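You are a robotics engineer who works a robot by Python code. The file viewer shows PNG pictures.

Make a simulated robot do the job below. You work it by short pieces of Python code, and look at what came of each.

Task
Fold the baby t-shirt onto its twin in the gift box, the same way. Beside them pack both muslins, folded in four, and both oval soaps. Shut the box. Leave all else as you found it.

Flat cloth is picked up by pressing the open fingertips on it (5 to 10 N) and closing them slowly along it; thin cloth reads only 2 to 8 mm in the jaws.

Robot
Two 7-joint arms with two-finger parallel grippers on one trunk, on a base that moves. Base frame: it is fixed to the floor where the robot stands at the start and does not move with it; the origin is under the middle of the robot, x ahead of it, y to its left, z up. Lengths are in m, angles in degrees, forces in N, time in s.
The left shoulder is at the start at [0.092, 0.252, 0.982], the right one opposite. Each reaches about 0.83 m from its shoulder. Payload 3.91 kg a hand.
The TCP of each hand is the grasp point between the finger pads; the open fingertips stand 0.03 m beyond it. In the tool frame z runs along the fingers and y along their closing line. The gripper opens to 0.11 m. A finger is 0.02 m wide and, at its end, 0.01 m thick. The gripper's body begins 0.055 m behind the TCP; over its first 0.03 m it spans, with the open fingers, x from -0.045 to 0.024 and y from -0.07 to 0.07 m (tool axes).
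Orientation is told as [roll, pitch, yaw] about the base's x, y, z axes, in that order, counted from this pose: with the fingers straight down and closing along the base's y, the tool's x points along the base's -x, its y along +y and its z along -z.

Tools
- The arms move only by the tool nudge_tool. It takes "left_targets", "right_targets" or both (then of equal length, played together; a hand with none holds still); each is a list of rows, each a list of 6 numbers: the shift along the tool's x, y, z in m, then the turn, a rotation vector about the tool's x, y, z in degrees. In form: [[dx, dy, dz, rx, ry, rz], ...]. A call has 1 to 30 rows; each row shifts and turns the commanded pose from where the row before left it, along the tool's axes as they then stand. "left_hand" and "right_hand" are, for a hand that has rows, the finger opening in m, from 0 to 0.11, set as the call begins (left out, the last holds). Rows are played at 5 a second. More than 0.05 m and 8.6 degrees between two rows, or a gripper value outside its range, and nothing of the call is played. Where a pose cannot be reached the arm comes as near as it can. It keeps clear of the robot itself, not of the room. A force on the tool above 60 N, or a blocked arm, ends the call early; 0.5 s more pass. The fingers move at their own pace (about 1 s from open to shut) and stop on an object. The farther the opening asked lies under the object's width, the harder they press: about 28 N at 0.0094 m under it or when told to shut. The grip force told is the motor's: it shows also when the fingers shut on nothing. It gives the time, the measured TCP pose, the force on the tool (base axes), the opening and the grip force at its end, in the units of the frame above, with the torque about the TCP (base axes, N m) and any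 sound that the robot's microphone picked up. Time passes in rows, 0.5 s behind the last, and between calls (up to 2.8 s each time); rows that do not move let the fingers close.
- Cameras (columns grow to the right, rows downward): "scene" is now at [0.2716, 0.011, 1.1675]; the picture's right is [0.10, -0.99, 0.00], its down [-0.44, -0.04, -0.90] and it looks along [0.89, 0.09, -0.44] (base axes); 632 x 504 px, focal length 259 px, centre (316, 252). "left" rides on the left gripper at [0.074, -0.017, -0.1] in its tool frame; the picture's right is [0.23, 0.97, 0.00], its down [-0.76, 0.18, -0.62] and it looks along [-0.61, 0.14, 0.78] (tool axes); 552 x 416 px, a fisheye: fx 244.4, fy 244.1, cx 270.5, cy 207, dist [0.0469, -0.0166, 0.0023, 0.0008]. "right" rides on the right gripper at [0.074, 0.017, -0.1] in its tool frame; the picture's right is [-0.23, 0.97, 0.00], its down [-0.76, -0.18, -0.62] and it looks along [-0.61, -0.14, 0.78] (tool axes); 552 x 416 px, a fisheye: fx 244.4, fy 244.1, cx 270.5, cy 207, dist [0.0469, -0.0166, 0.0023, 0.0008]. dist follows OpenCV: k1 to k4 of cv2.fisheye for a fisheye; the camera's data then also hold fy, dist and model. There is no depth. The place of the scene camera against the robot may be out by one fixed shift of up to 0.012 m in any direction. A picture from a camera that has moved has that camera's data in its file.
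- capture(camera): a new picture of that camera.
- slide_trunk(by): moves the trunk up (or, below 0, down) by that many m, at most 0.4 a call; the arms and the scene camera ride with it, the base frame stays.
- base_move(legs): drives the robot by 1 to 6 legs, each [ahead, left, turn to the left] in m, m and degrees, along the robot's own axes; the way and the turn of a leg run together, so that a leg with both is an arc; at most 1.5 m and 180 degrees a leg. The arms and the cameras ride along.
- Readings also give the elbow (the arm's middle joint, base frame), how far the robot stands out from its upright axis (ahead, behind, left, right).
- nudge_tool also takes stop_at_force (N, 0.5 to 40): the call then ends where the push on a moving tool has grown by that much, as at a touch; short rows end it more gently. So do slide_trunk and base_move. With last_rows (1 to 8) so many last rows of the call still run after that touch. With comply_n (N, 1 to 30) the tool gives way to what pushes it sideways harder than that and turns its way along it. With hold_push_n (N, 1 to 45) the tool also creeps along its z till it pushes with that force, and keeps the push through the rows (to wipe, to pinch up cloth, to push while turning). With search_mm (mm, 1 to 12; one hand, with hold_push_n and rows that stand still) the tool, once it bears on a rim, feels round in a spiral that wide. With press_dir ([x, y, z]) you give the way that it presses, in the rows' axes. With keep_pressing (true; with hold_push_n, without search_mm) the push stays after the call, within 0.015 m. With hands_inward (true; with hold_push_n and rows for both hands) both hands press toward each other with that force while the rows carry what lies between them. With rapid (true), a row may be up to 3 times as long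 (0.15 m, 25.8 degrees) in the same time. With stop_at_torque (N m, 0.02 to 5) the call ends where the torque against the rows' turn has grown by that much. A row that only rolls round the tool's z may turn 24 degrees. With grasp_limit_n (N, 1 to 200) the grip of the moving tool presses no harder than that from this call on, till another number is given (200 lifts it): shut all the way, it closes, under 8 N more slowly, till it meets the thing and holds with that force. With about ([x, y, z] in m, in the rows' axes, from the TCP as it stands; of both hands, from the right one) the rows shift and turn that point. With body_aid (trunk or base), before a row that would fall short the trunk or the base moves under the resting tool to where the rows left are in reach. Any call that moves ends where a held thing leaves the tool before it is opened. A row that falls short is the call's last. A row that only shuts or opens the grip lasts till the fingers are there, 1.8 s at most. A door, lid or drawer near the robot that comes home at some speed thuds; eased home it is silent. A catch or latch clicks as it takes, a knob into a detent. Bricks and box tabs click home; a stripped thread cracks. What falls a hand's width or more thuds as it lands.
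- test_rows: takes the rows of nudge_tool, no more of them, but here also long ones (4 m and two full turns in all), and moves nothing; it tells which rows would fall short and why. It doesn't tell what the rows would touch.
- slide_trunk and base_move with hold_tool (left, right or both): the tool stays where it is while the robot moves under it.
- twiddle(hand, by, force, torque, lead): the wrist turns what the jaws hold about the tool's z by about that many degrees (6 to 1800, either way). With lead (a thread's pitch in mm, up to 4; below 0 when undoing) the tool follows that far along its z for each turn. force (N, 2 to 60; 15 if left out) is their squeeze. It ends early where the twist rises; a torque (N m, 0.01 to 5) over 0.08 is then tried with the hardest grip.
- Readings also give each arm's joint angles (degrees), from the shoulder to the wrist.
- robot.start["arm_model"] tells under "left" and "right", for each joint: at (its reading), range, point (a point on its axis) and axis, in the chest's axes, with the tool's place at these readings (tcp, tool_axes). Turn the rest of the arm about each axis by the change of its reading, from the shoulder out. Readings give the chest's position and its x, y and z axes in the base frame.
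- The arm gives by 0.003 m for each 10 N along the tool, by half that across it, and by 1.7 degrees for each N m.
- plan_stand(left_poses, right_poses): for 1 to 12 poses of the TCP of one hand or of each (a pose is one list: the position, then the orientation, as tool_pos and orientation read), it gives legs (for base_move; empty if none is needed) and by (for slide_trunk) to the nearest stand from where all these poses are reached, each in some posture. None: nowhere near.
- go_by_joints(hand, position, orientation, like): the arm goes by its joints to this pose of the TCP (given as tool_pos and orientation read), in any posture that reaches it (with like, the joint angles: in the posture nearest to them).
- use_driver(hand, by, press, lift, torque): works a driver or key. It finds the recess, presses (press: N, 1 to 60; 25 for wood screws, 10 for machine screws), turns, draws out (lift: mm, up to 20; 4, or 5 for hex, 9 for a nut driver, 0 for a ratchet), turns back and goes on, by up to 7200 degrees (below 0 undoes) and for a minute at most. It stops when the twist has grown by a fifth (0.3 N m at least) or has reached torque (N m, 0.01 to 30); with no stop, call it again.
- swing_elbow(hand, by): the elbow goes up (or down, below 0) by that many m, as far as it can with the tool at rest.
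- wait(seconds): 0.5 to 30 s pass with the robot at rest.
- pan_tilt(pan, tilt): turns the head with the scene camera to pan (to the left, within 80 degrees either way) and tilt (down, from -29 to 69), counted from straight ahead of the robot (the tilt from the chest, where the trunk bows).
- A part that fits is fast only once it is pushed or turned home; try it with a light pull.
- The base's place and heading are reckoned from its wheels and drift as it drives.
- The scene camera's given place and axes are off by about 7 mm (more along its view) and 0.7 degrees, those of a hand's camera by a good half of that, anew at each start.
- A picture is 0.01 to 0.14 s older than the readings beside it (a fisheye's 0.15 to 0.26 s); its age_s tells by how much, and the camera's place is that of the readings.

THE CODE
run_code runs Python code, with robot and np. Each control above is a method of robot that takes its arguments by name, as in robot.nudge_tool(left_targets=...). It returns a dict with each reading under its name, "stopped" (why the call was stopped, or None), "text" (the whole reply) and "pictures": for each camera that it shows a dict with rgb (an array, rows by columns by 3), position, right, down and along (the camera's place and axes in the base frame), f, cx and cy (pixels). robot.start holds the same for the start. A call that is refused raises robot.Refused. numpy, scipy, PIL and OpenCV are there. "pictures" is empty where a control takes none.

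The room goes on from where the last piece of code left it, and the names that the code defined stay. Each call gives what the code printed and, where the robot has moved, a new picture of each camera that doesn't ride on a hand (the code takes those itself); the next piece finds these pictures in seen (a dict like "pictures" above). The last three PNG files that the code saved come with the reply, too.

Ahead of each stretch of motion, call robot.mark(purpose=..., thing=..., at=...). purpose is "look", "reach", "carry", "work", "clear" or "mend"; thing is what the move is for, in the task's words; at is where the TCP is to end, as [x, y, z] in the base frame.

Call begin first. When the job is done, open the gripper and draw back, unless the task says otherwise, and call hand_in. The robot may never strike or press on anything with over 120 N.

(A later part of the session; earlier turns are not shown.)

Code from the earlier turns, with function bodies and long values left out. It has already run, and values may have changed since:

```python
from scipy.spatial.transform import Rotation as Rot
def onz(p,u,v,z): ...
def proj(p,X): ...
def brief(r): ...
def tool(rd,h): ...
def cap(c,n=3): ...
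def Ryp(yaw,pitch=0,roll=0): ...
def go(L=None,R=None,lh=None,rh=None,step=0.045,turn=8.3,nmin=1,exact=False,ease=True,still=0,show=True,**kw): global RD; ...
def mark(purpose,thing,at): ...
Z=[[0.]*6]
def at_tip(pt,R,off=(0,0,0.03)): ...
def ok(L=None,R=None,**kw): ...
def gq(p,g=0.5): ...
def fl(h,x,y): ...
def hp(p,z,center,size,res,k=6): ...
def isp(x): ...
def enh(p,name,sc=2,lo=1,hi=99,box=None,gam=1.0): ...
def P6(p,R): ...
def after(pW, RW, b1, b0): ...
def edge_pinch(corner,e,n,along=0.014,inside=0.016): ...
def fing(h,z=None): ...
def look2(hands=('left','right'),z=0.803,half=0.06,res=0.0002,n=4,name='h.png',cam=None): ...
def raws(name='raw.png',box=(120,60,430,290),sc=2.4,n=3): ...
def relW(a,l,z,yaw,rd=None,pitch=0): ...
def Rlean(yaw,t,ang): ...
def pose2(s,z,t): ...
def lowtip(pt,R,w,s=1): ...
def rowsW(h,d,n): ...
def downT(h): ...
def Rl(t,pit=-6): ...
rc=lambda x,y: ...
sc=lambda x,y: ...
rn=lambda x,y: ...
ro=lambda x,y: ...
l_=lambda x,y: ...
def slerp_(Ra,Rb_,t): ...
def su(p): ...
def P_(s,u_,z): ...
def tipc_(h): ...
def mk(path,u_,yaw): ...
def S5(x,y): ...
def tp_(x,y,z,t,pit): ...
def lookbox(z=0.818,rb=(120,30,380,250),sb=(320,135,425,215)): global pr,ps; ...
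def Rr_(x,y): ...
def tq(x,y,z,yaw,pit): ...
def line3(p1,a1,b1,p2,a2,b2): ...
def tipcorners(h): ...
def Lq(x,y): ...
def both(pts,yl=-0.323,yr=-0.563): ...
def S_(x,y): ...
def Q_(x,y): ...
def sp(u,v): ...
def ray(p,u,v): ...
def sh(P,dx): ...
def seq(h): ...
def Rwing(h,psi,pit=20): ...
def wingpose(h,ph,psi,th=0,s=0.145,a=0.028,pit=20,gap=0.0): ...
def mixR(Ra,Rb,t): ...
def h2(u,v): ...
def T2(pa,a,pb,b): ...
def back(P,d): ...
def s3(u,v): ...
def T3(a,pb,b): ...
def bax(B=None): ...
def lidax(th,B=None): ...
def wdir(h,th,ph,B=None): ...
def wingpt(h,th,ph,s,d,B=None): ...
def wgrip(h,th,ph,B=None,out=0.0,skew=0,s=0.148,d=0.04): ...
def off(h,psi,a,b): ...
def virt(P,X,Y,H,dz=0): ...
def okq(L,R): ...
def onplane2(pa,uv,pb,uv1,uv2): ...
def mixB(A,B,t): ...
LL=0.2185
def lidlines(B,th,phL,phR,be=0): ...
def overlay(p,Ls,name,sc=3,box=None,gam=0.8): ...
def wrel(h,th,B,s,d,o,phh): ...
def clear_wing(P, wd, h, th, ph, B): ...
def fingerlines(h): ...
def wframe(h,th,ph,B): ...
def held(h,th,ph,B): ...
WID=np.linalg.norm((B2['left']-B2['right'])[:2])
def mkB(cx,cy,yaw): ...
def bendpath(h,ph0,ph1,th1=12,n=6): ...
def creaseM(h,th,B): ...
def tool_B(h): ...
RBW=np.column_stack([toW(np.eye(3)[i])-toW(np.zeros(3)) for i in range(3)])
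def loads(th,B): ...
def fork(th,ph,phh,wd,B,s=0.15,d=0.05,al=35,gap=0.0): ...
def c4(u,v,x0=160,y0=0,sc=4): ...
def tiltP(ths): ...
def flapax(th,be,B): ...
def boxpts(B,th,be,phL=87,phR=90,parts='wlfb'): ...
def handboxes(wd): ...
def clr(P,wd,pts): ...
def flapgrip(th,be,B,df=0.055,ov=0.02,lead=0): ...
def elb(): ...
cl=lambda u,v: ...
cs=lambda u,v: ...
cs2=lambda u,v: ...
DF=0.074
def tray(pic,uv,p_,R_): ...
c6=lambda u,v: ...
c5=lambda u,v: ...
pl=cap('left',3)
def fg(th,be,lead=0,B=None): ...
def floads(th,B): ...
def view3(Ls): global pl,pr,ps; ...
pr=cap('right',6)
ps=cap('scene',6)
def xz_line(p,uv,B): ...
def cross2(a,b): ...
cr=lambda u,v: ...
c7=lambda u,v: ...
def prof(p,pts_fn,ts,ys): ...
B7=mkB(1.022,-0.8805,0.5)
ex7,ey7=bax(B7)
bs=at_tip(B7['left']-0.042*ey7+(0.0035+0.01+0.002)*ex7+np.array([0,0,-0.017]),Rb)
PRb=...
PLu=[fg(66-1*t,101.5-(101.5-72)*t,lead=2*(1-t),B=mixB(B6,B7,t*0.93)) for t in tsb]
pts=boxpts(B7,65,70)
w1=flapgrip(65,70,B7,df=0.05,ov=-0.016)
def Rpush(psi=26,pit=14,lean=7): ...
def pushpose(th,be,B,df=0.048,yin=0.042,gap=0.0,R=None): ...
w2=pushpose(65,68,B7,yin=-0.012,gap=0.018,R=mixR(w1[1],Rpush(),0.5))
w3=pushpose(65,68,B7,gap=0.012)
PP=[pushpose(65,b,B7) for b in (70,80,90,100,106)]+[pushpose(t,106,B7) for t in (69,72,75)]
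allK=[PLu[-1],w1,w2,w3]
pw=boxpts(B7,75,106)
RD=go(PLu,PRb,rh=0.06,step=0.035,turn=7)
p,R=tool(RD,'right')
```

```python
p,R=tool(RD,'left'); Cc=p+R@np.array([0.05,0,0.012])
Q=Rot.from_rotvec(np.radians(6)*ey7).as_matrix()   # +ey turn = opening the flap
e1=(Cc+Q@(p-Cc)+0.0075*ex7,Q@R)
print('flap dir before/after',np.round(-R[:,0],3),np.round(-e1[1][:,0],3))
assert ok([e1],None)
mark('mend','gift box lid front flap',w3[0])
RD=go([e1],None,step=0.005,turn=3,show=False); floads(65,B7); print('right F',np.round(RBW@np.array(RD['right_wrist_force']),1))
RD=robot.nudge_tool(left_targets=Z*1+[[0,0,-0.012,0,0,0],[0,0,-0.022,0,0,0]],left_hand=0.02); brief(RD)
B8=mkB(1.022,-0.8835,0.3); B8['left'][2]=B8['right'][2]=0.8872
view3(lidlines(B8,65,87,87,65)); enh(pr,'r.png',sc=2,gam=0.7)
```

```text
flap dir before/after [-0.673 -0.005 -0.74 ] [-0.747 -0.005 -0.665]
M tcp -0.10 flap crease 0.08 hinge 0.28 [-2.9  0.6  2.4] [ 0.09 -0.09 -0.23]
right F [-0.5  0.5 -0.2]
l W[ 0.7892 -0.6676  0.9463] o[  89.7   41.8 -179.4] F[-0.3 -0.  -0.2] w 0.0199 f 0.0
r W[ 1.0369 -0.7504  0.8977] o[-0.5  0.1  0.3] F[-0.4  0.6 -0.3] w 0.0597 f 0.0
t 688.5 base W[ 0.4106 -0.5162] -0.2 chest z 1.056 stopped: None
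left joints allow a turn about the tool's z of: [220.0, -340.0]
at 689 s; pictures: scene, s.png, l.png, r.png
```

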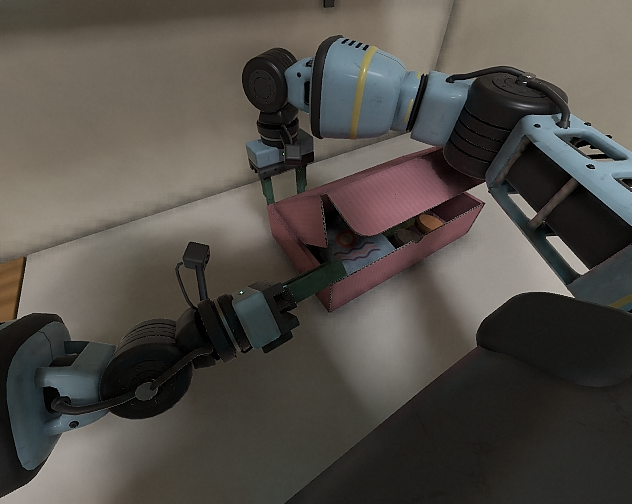

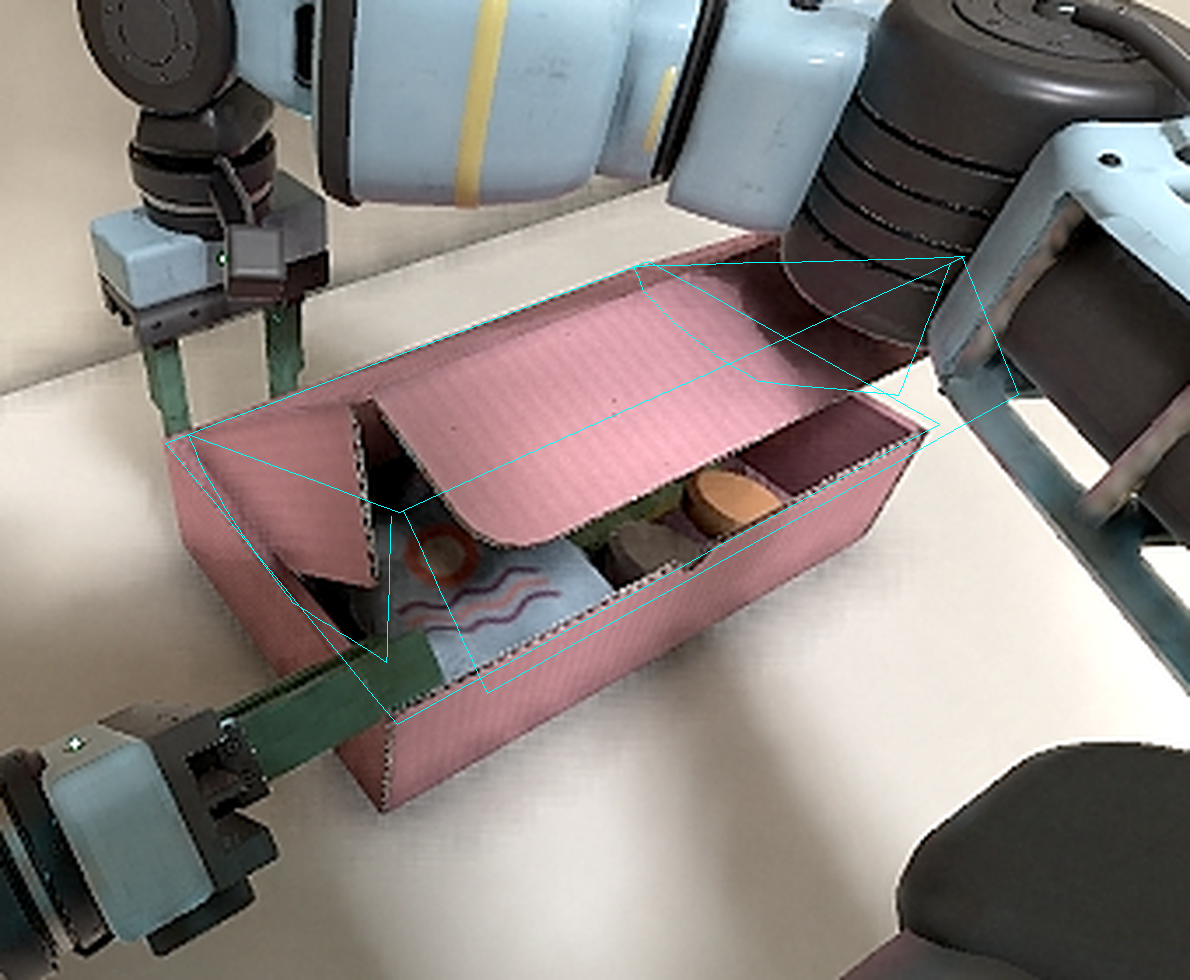

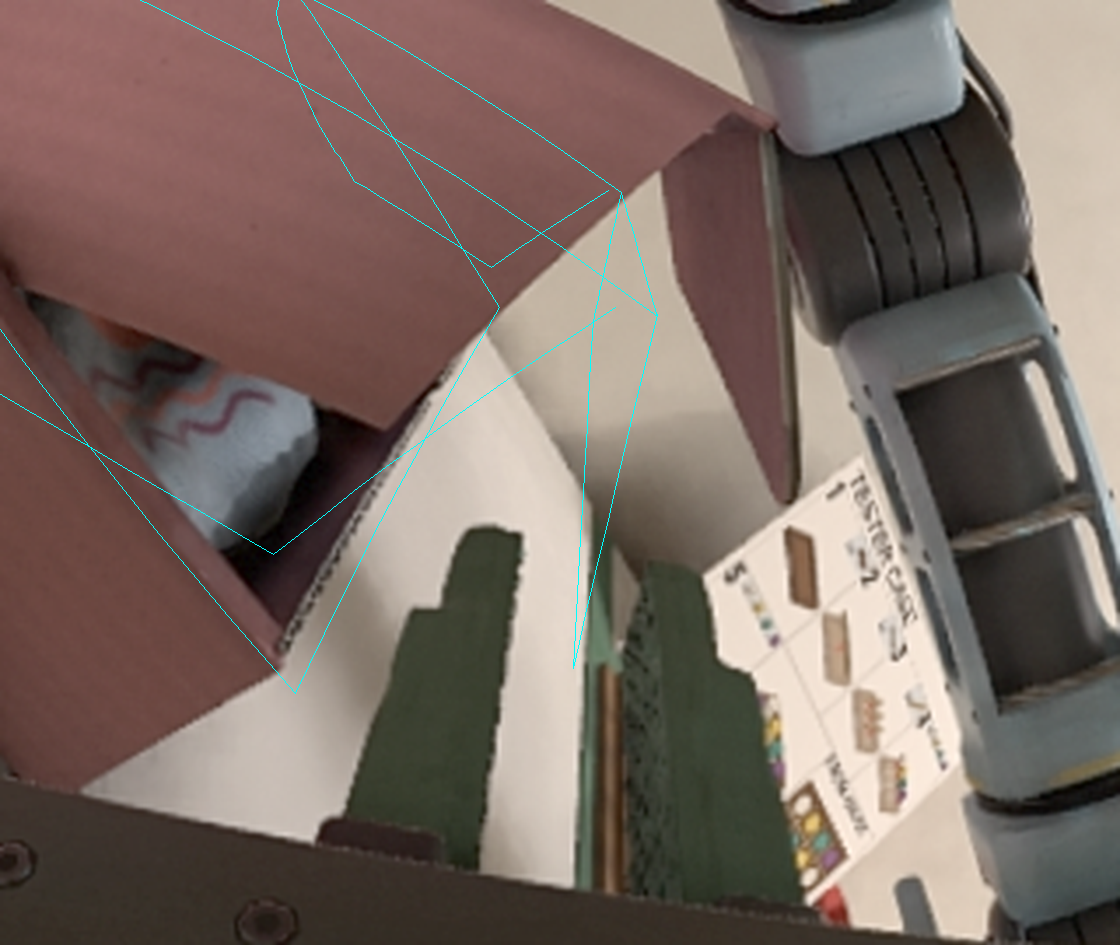

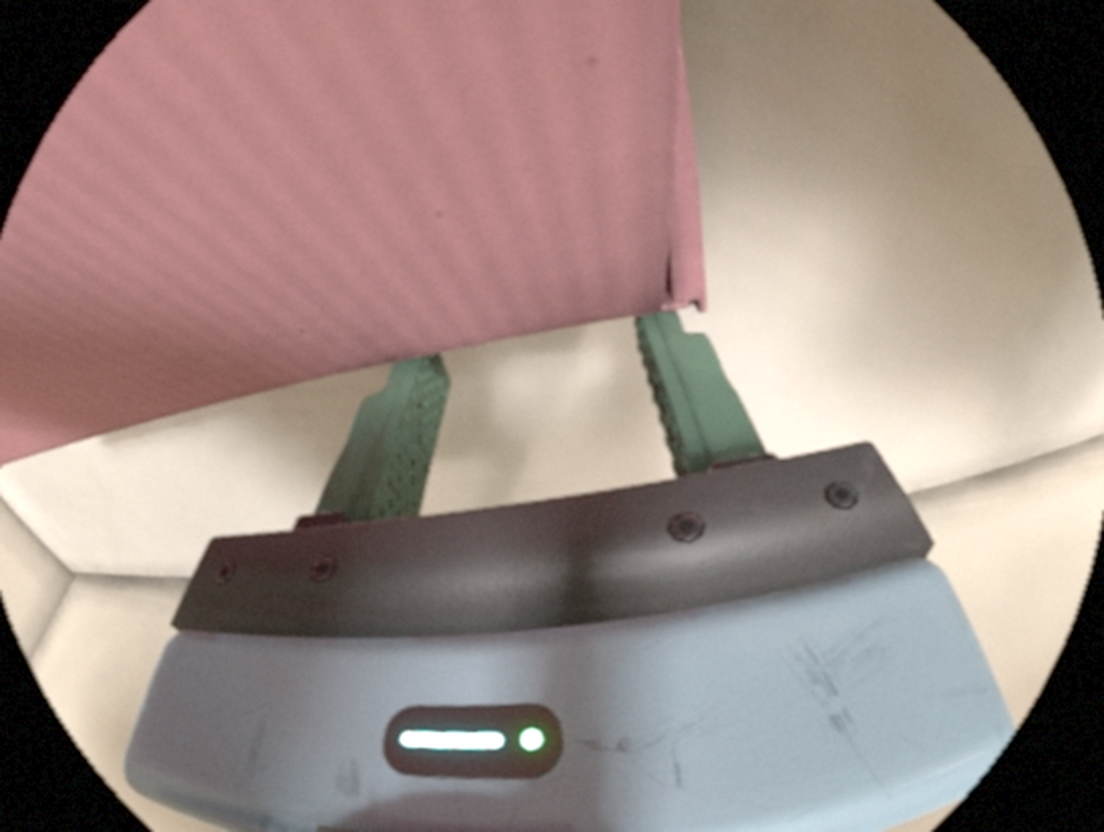

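```python
from scipy.optimize import least_squares
cL=lambda u,v: c4(u,v,100,0,3.5); cS=lambda u,v: c4(u,v,220,80,3.5)
def fitres(x):
    th,be,dx,dy=x; B={k:v+np.array([dx,dy,0]) for k,v in B8.items()}; ex,ey=bax(B); u,n=lidax(th,B); f,_=flapax(th,be,B)
    cr_=B['left']+LL*u-0.002*ey; wc=wingpt('left',th,87,0.186,0.074,B); r=[]
    r+=list(np.array(proj(pl,cr_))-cL(768,128)); r+=list(np.array(proj(pl,wc))-cL(387,430))
    r+=list(np.array(proj(ps,cr_))-cS(374,398)); r+=list(np.array(proj(ps,wc))-cS(374,588))
    r+=list(np.array(proj(pl,cr_+0.0705*f-0.008*ey))-cL(790,502))
    r+=list(np.array(proj(ps,B['left']+0.0145*ey))-cS(166,440))
    return r
sol=least_squares(fitres,[55,64,0,0]); print(np.round(sol.x,4),np.round(sol.fun,1))
print([np.round(onz(pr,*h2(*uv),0.886),4) for uv in [(400,360),(640,315),(706,310)]])
```

```text
[55.7725 53.9124  0.0034 -0.0005] [ 0.6 -1.2  0.5 -0.6  0.4  4.1  1.4  2.3 -0.1 -1.2 -0.6 -0.1]
[array([ 1.0248, -0.7862,  0.886 ]), array([ 1.0251, -0.7205,  0.886 ]), array([ 1.0267, -0.7031,  0.886 ])]
at 689 s; pictures: none, as the robot has not moved
```

```python
B9=mkB(1.0245,-0.884,0.2); B9['left'][2]=B9['right'][2]=0.8872
pts=boxpts(B9,55.8,54)
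p,R=tool(RD,'left')
w1=at_tip(np.array([0.775,-0.688,0.985]),mixR(R,Rpush(),0.35)); w2=pushpose(55.8,54,B9,yin=-0.012,gap=0.02,R=mixR(R,Rpush(),0.75)); w3=pushpose(55.8,54,B9,gap=0.008)
allK=[(p,R),w1,w2,w3]
for a,b in zip(allK[:-1],allK[1:]):
    for t in (0.5,1):
        P=(a[0]*(1-t)+b[0]*t,mixR(a[1],b[1],t)); print('L',np.round(P[0]-0.19*P[1][:,2],3),clr(P,0.008,pts))
PP=[pushpose(t,b,B9) for t,b in ((55.8,54),(56,64),(56.5,74),(57.5,84),(59,93),(61,100),(63,104))]
PD=[pushpose(t,104,B9) for t in (66,69,72,74.5)]
print(okq([w1,w2,w3]+PP+PD,None))
```

```text
L [ 0.766 -0.474  0.982] {'f+': '0.020 flap z0.960', 'f-': '0.029 flap z0.945', 'palm': '0.099 walls z0.901', 'cam': '0.138 flap z0.984'}
L [ 0.745 -0.472  1.015] {'f+': '0.025 flap z0.978', 'f-': '0.026 flap z0.968', 'palm': '0.110 flap z0.933', 'cam': '0.147 flap z1.022'}
L [ 0.731 -0.487  1.046] {'f+': '0.020 flap z0.996', 'f-': '0.020 flap z0.991', 'palm': '0.103 flap z0.967', 'cam': '0.148 flap z1.059'}
L [ 0.715 -0.503  1.074] {'f+': '0.028 flap z1.015', 'f-': '0.023 flap z1.013', 'palm': '0.098 flap z0.998', 'cam': '0.155 flap z1.093'}
L [ 0.704 -0.536  1.07 ] {'f+': '0.019 flap z1.008', 'f-': '0.013 flap z1.008', 'palm': '0.071 flap z0.995', 'cam': '0.134 flap z1.094'}
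L [ 0.693 -0.57   1.064] {'f+': '0.011 flap z1.000', 'f-': '0.008 flap z1.002', 'palm': '0.045 flap z0.987', 'cam': '0.116 flap z1.083'}
ok
at 689 s; pictures: scene
```

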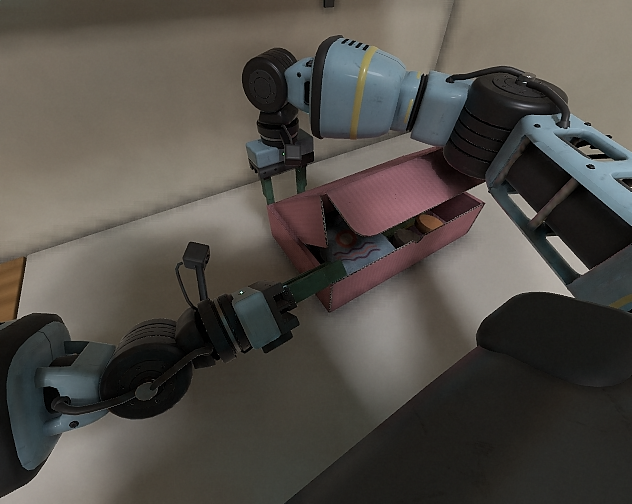

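```python
assert ok([w1,w2,w3]+PP[:4],None)
mark('reach','gift box lid front flap',w3[0])
RD=go([w1,w2,w3],None,lh=0.0,step=0.025,turn=7,show=False)
F0=RBW@np.array(RD['left_wrist_force']); print('F0',np.round(F0,1))
mark('work','gift box lid front flap',PP[3][0])
RD=go(PP[:4],None,step=0.006,turn=4); elb(); floads(57.5,B9); print('right F',np.round(RBW@np.array(RD['right_wrist_force']),1))
view3(lidlines(B9,57.5,87,87,84)); enh(pr,'r.png',sc=2,gam=0.7)
```

```text
F0 [-0.5  0.5 -0.7]
l W[ 0.7867 -0.7348  0.9834] o[-25.   74.6  90.6] F[-3.7  1.3  2.3] w 0.0000 f 22.1
r W[ 1.0367 -0.7501  0.8981] o[-0.5  0.   0.2] F[ 0.7  0.4 -0.6] w 0.0597 f 0.5
t 693.7 base W[ 0.4106 -0.5162] -0.2 chest z 1.056 stopped: None
left joints allow a turn about the tool's z of: [40.0, -220.0]
elbows L [ 0.785 -0.318  1.188] R [ 0.781 -0.921  1.069] [151.0, -4.6, -111.6, 119.1, 5.9, -49.4, -65.2]
M tcp -0.05 flap crease 0.14 hinge 0.14 [-3.7  1.3  2.3] [-0.09 -0.06  0.01]
right F [ 0.7  0.4 -0.6]
at 694 s; pictures: scene, s.png, l.png, r.png
```

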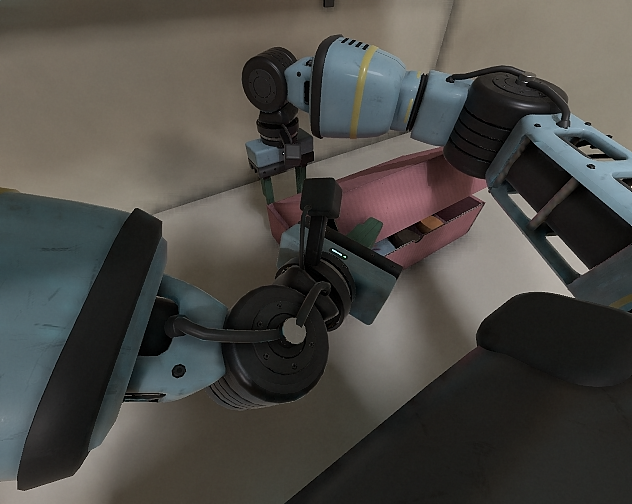

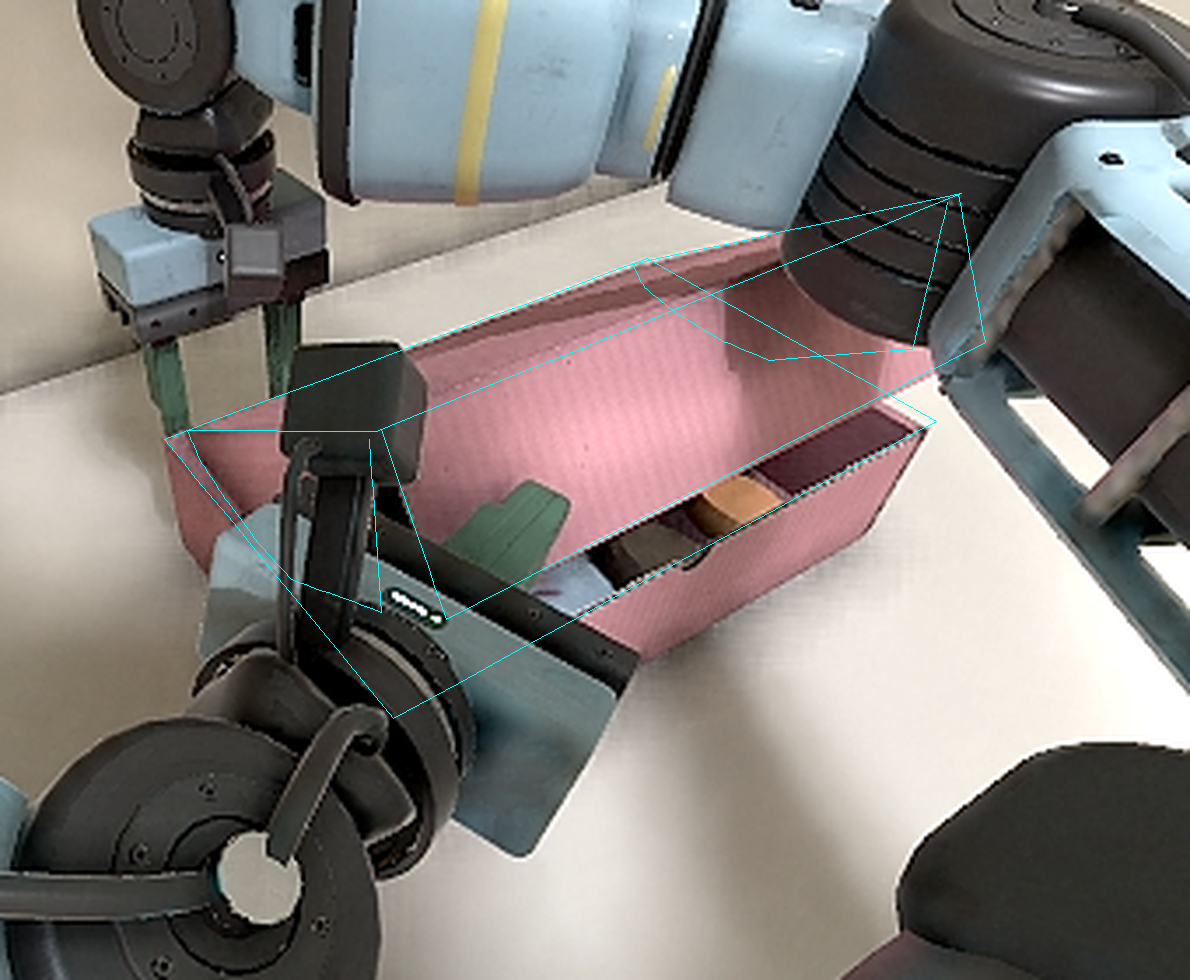

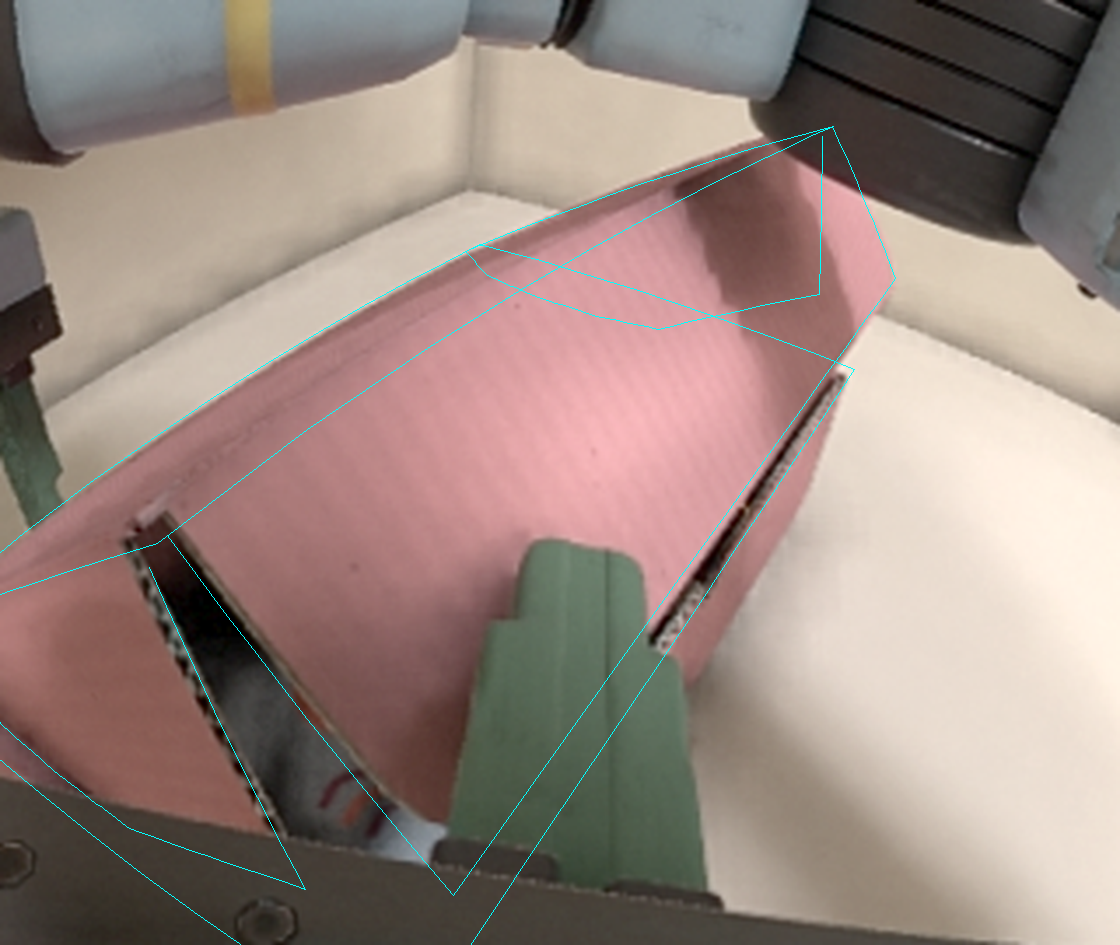

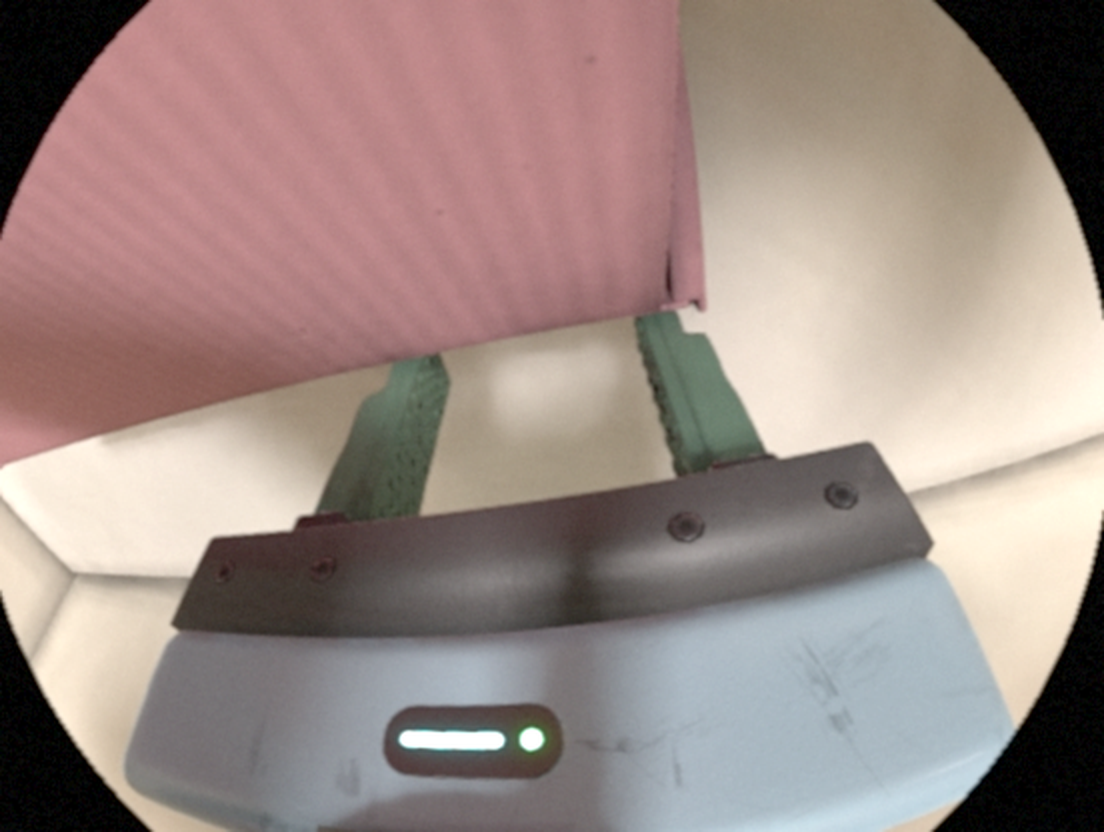

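```python
P=[pushpose(t,b,B9) for t,b in ((59,93),(61,100),(63,104),(66.5,105))]
assert ok(P,None)
mark('work','gift box lid front flap',P[-1][0])
RD=go(P,None,step=0.006,turn=4); elb(); floads(66,B9); print('right F',np.round(RBW@np.array(RD['right_wrist_force']),1))
view3(lidlines(B9,66,87,87,104)); enh(pr,'r.png',sc=2,gam=0.7)
```

```text
l W[ 0.7935 -0.7349  0.9419] o[-25.   74.6  90.5] F[-5.4  1.6  3.1] w 0.0000 f 22.0
r W[ 1.0368 -0.75    0.8982] o[-0.5 -0.1  0.2] F[ 1.9 -0.  -0.9] w 0.0597 f 0.1
t 696.1 base W[ 0.4107 -0.5163] -0.2 chest z 1.056 stopped: None
left joints allow a turn about the tool's z of: [20.0, -220.0]
elbows L [ 0.8   -0.323  1.151] R [ 0.781 -0.921  1.069] [144.4, -5.6, -115.2, 117.4, -0.7, -51.1, -65.1]
M tcp -0.01 flap crease 0.27 hinge 0.41 [-5.4  1.6  3.1] [-0.06 -0.01 -0.04]
right F [ 1.9 -0.  -0.9]
at 696 s; pictures: scene, s.png, l.png, r.png
```

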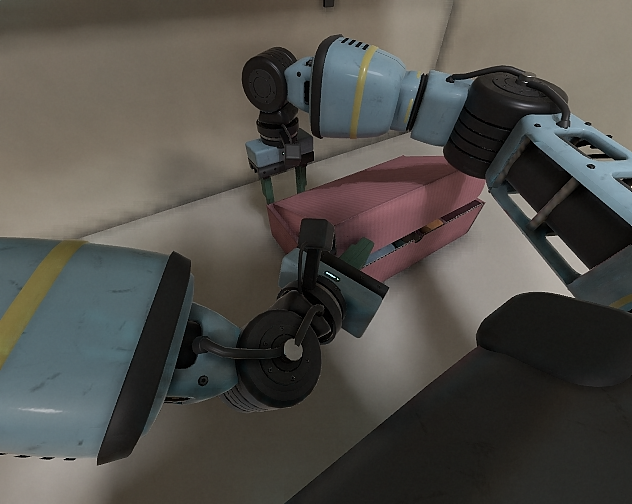

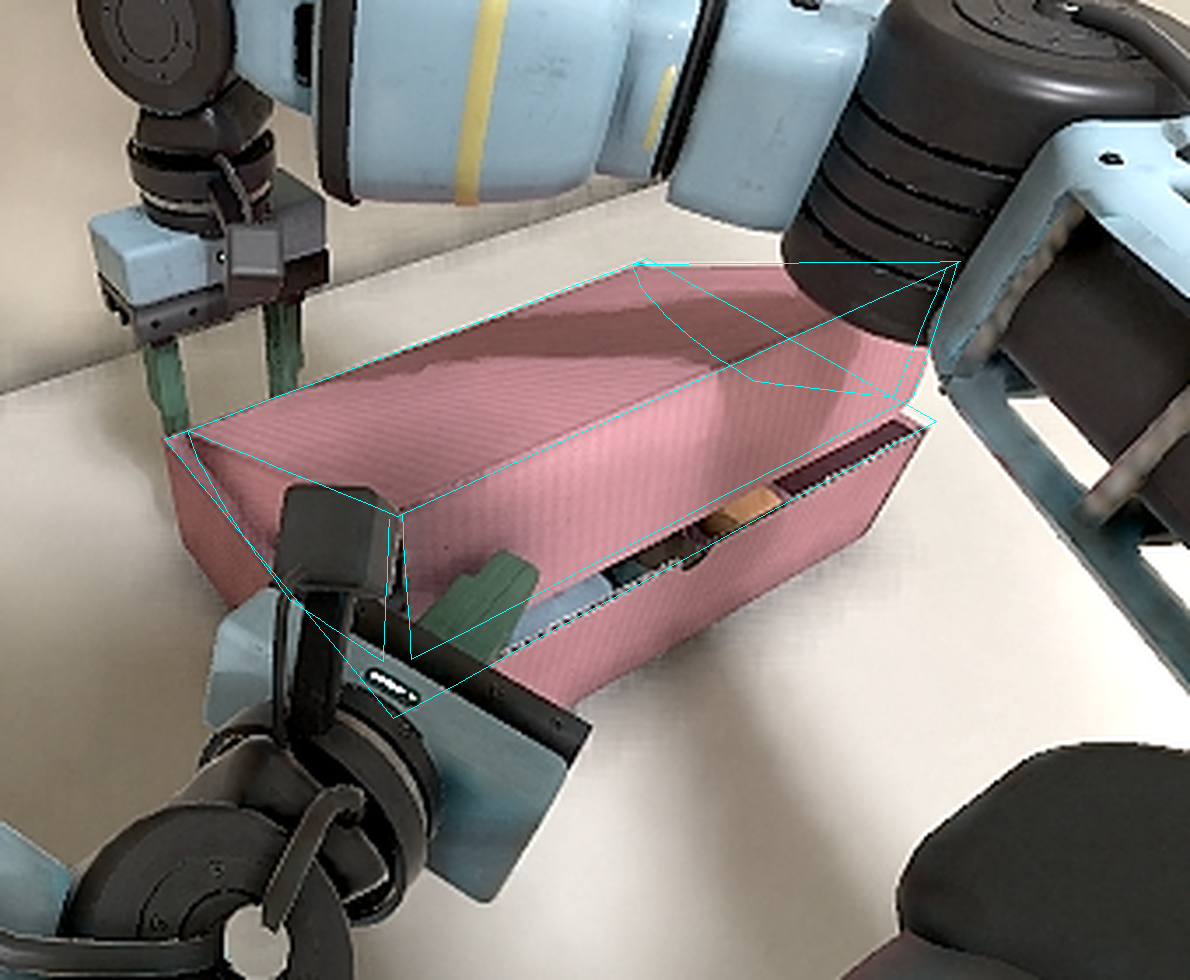

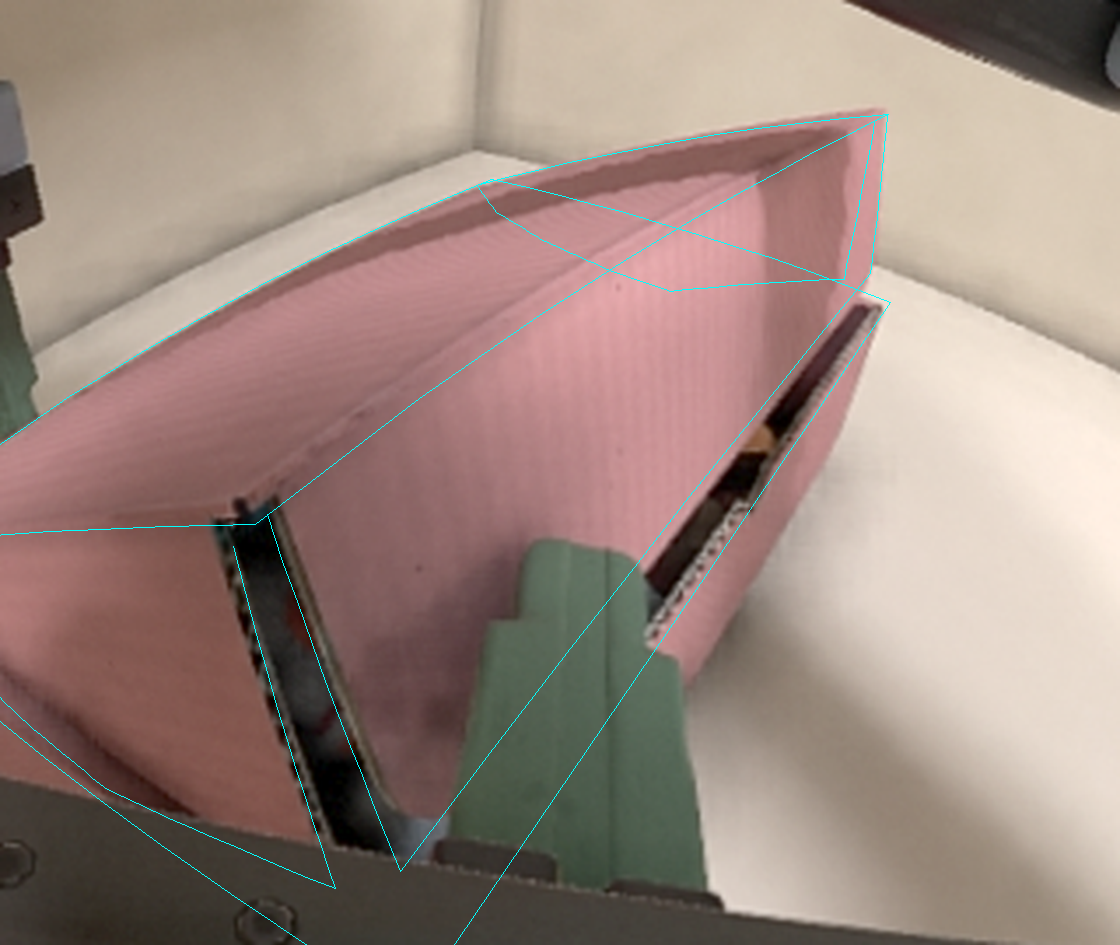

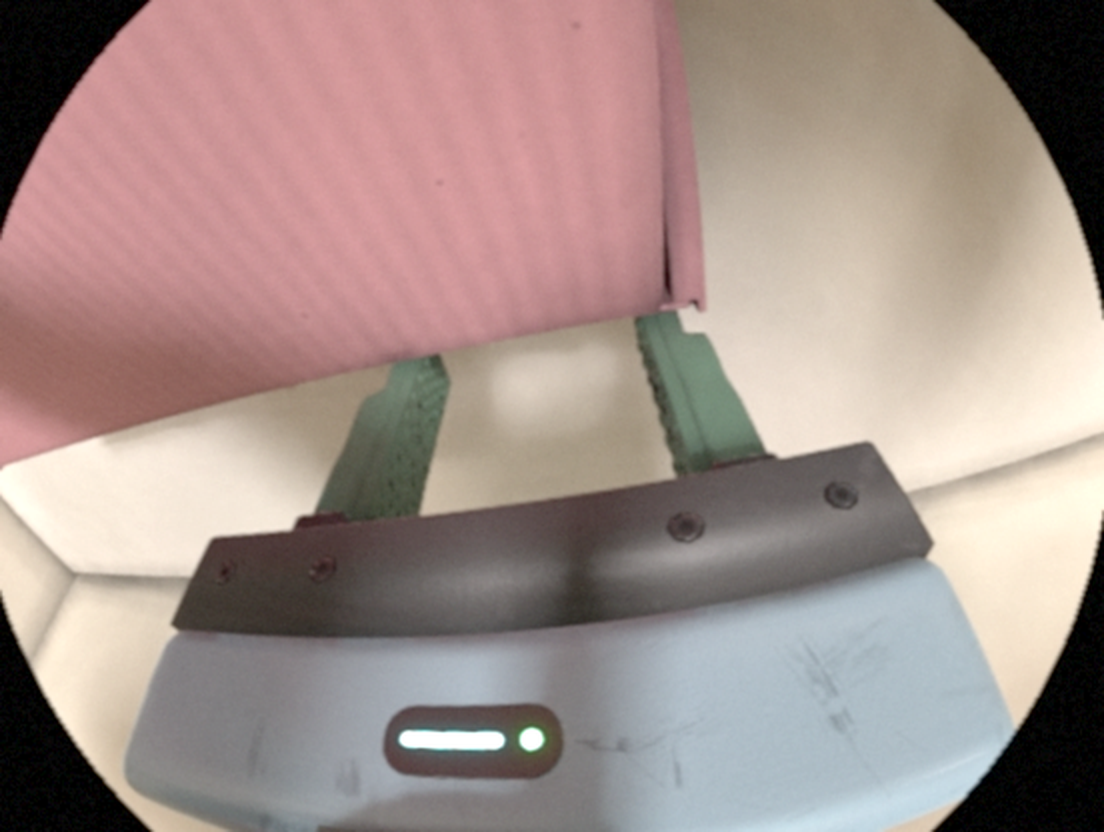

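```python
def linedist(p,A,Bp,uv):
    ts=np.linspace(0,1,400); q=np.array([proj(p,A+(Bp-A)*t) for t in ts]); i=np.argmin(np.linalg.norm(q-uv,axis=1)); i=min(max(i,1),398)
    t=q[i+1]-q[i-1]; t/=np.linalg.norm(t); return np.cross(t,np.array(uv)-q[i])
def res2(x,show=False):
    th,be,dx,dy,dz=x; B={k:v+np.array([dx,dy,dz]) for k,v in B9.items()}; ex,ey=bax(B); u,n=lidax(th,B); f,m=flapax(th,be,B)
    c=B['left']+LL*u; r=[]
    r+=list(np.array(proj(pl,c-0.003*ey))-cL(274,502))
    for uv in ((324,650),(367,770)): r.append(linedist(pl,c-0.003*ey,c-0.003*ey+DF*f,cL(*uv)))
    for uv in ((224,535),(320,838)): r.append(linedist(pl,wingpt('left',th,88,0.212,0.003,B),wingpt('left',th,88,0.186,0.076,B),cL(*uv)))
    tip=c+DF*f-0.0015*m
    for uv in ((650,572),(770,403)): r.append(linedist(pl,tip,tip-WID*ey,cL(*uv)))
    for uv in ((560,592),(800,468)): r.append(linedist(ps,tip,tip-WID*ey,cS(*uv))*0.5)
    r+=list(0.5*(np.array(proj(ps,c))-cS(403,511)))
    r+=[dx/0.003,dy/0.003,dz/0.003]
    return r
sol=least_squares(res2,[65.5,103,0,0,0],diff_step=None,x_scale=[1,1,0.001,0.001,0.001]); print(np.round(sol.x,4),np.round(sol.fun,1))
# wall's inner edge and flap edge as seen by the left camera, across the box
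for nm,uv in (('flap',(650,572)),('flap',(770,403)),('wall',(650,622)),('wall',(778,437))):
    o,d=xz_line(pl,cL(*uv),B9); print(nm,np.round(o,4),[round(o[0]+d[0]*(z-o[1])/d[1],4) for z in (0,0.015,0.018,0.021)])
```

```text
[ 66.0397 102.6479  -0.0006   0.0009   0.002 ] [-1.2  0.4 -0.4  0.6  1.2  0.5  1.  -1.4  0.6  0.9 -0.9  0.5 -0.2  0.3
  0.7]
flap [-0.2607  0.1506] [np.float64(-0.211), np.float64(-0.216), np.float64(-0.2169), np.float64(-0.2179)]
flap [-0.2607  0.1506] [np.float64(-0.2082), np.float64(-0.2134), np.float64(-0.2145), np.float64(-0.2155)]
wall [-0.2607  0.1506] [np.float64(-0.2189), np.float64(-0.2231), np.float64(-0.2239), np.float64(-0.2247)]
wall [-0.2607  0.1506] [np.float64(-0.2179), np.float64(-0.2221), np.float64(-0.223), np.float64(-0.2239)]
at 696 s; pictures: none, as the robot has not moved
```

```python
P=[pushpose(t,b,B9) for t,b in ((68,106.7),(70,107),(72.5,106.5),(74.8,105.5))]
assert ok(P,None)
mark('work','gift box lid front flap',P[-1][0])
RD=go(P,None,step=0.004,turn=4,stop_at_force=5); elb(); floads(74,B9); print('right F',np.round(RBW@np.array(RD['right_wrist_force']),1))
view3(lidlines(B9,74,87,87,103)); enh(pl,'l.png',sc=3.5,box=(100,0,420,270),gam=0.7); enh(ps,'s.png',sc=3.5,box=(220,80,560,360),gam=0.8)
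```

```text
l W[ 0.7902 -0.7351  0.9091] o[-25.   74.7  90.6] F[-4.7  1.3  2.1] w 0.0000 f 21.9
r W[ 1.0369 -0.7501  0.8982] o[-0.5 -0.1  0.2] F[ 1.9 -0.1 -0.6] w 0.0597 f 0.0
t 698.8 base W[ 0.4107 -0.5163] -0.2 chest z 1.056 stopped: None
left joints allow a turn about the tool's z of: [10.0, -230.0]
elbows L [ 0.806 -0.33   1.123] R [ 0.781 -0.921  1.069] [139.6, -7.0, -117.8, 116.4, -4.9, -53.7, -65.0]
M tcp -0.01 flap crease 0.21 hinge 0.37 [-4.7  1.3  2.1] [-0.11 -0.01 -0.09]
right F [ 1.9 -0.1 -0.6]
at 699 s; pictures: scene, r.png, l.png, s.png
```

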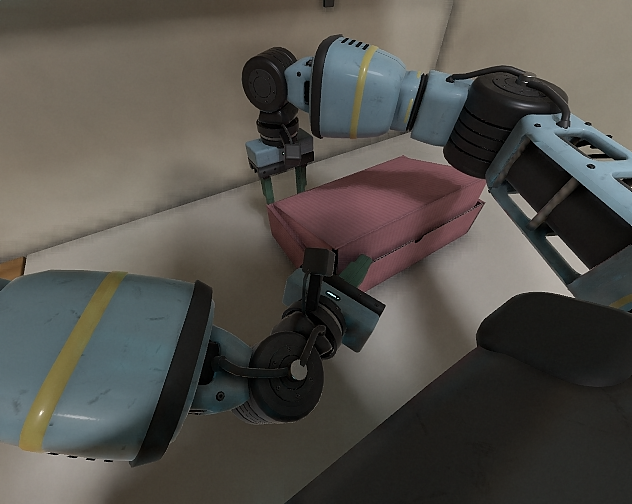

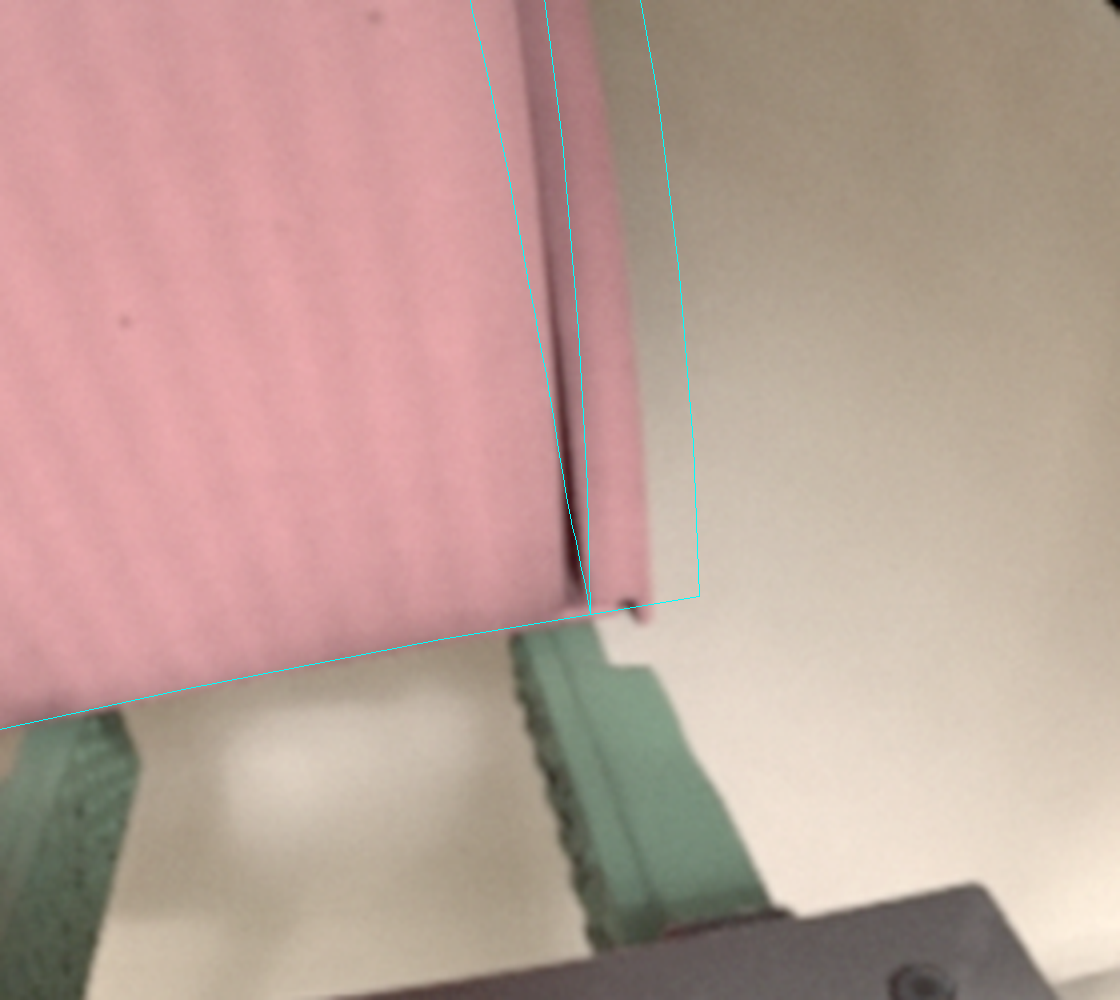

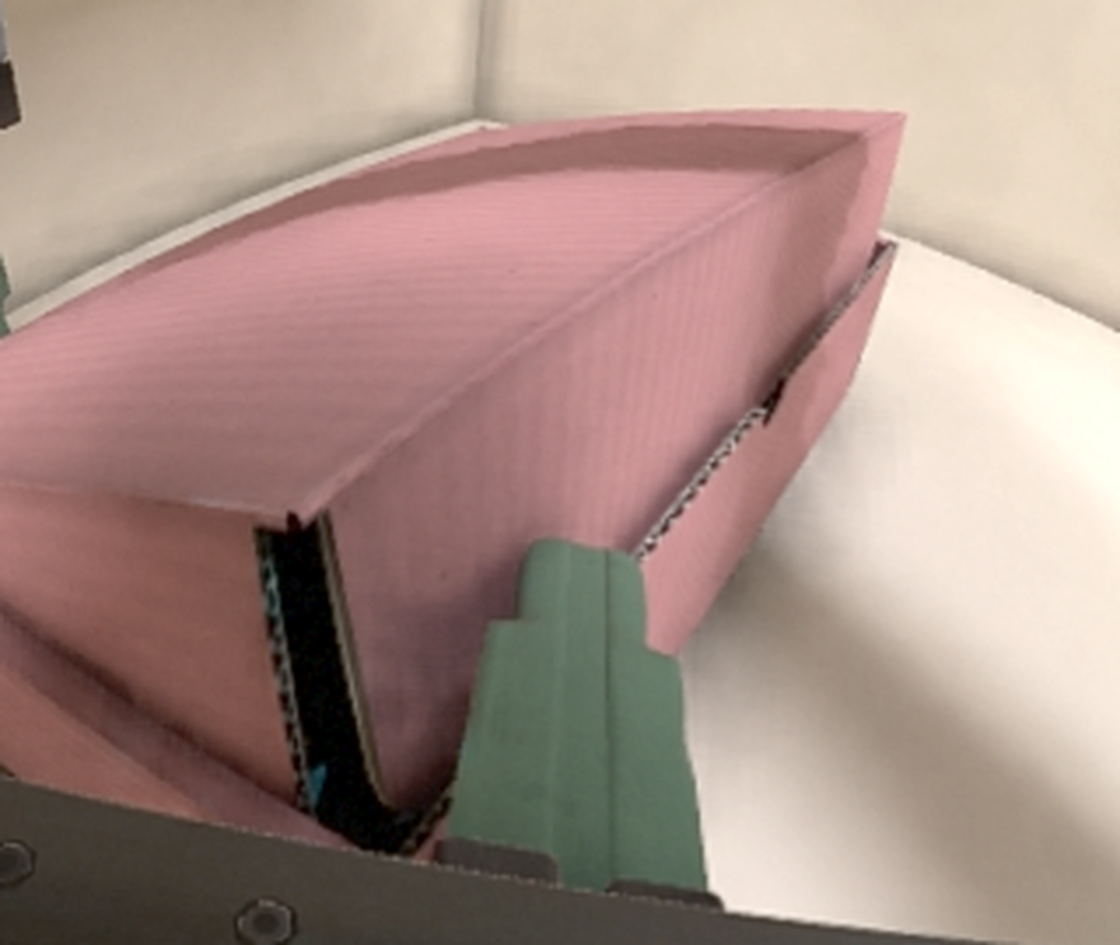

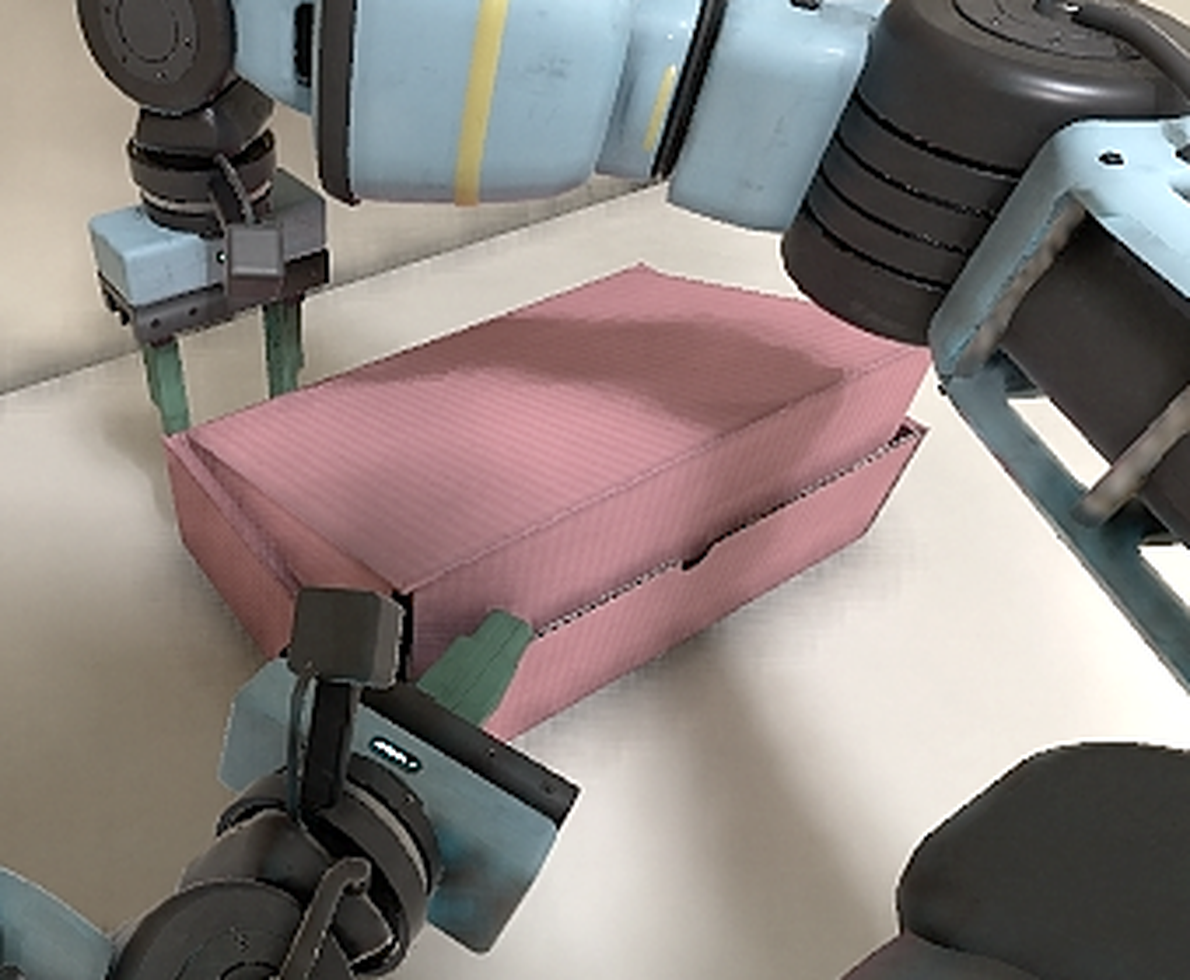

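```python
pR,RR=tool(RD,'right'); Rb=Ryp(0.2)
top=at_tip(np.array([0.857,-0.883,0.956]),Rb)
PRt=[(pR+np.array([0.003,0,0.02]),Rb),at_tip(np.array([1.02,-0.77,0.925]),Rb),at_tip(np.array([0.93,-0.835,0.955]),Rb),at_tip(np.array([0.87,-0.875,0.963]),Rb),top]
pts=boxpts(B9,73.5,102)
for P in PRt[1:]: print(clr(P,0.06,pts))
assert ok(None,PRt)
mark('reach','gift box lid',top[0])
RD=go(None,PRt,step=0.03,turn=5); elb(); floads(74,B9)
pl=cap('left',3); pr=cap('right',3); ps=cap('scene',3)
enh(pl,'l.png',sc=3.5,box=(100,0,420,270),gam=0.7); enh(ps,'s.png',sc=3.5,box=(220,80,560,360),gam=0.8); enh(pr,'r.png',sc=2,gam=0.7)
```

```text
{'f+': '0.032 lid z0.925', 'f-': '0.032 lid z0.925', 'palm': '0.109 lid z1.010', 'cam': '0.116 lid z1.043'}
{'f+': '0.035 lid z0.955', 'f-': '0.035 lid z0.955', 'palm': '0.112 lid z1.040', 'cam': '0.124 flap z1.073'}
{'f+': '0.026 lid z0.963', 'f-': '0.026 lid z0.963', 'palm': '0.103 flap z1.048', 'cam': '0.132 flap z1.081'}
{'f+': '0.016 lid z0.956', 'f-': '0.016 lid z0.956', 'palm': '0.093 flap z1.041', 'cam': '0.125 flap z1.074'}
l W[ 0.7922 -0.7354  0.9088] o[-25.   74.6  90.9] F[-1.3  0.4 -0.1] w 0.0000 f 21.6
r W[ 0.8578 -0.8838  0.9869] o[0.4 0.1 0.1] F[-0.2  0.4 -0.6] w 0.0597 f 0.1
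t 701.9 base W[ 0.4106 -0.5162] -0.2 chest z 1.055 stopped: None
right joints allow a turn about the tool's z of: [130.0, -210.0]
elbows L [ 0.807 -0.331  1.123] R [ 0.625 -1.067  1.086] [139.8, -7.1, -117.8, 116.2, -4.6, -53.7, -65.0]
M tcp -0.03 flap crease 0.02 hinge -0.08 [-1.3  0.4 -0.1] [-0.05 -0.03  0.  ]
at 702 s; pictures: scene, l.png, s.png, r.png
```

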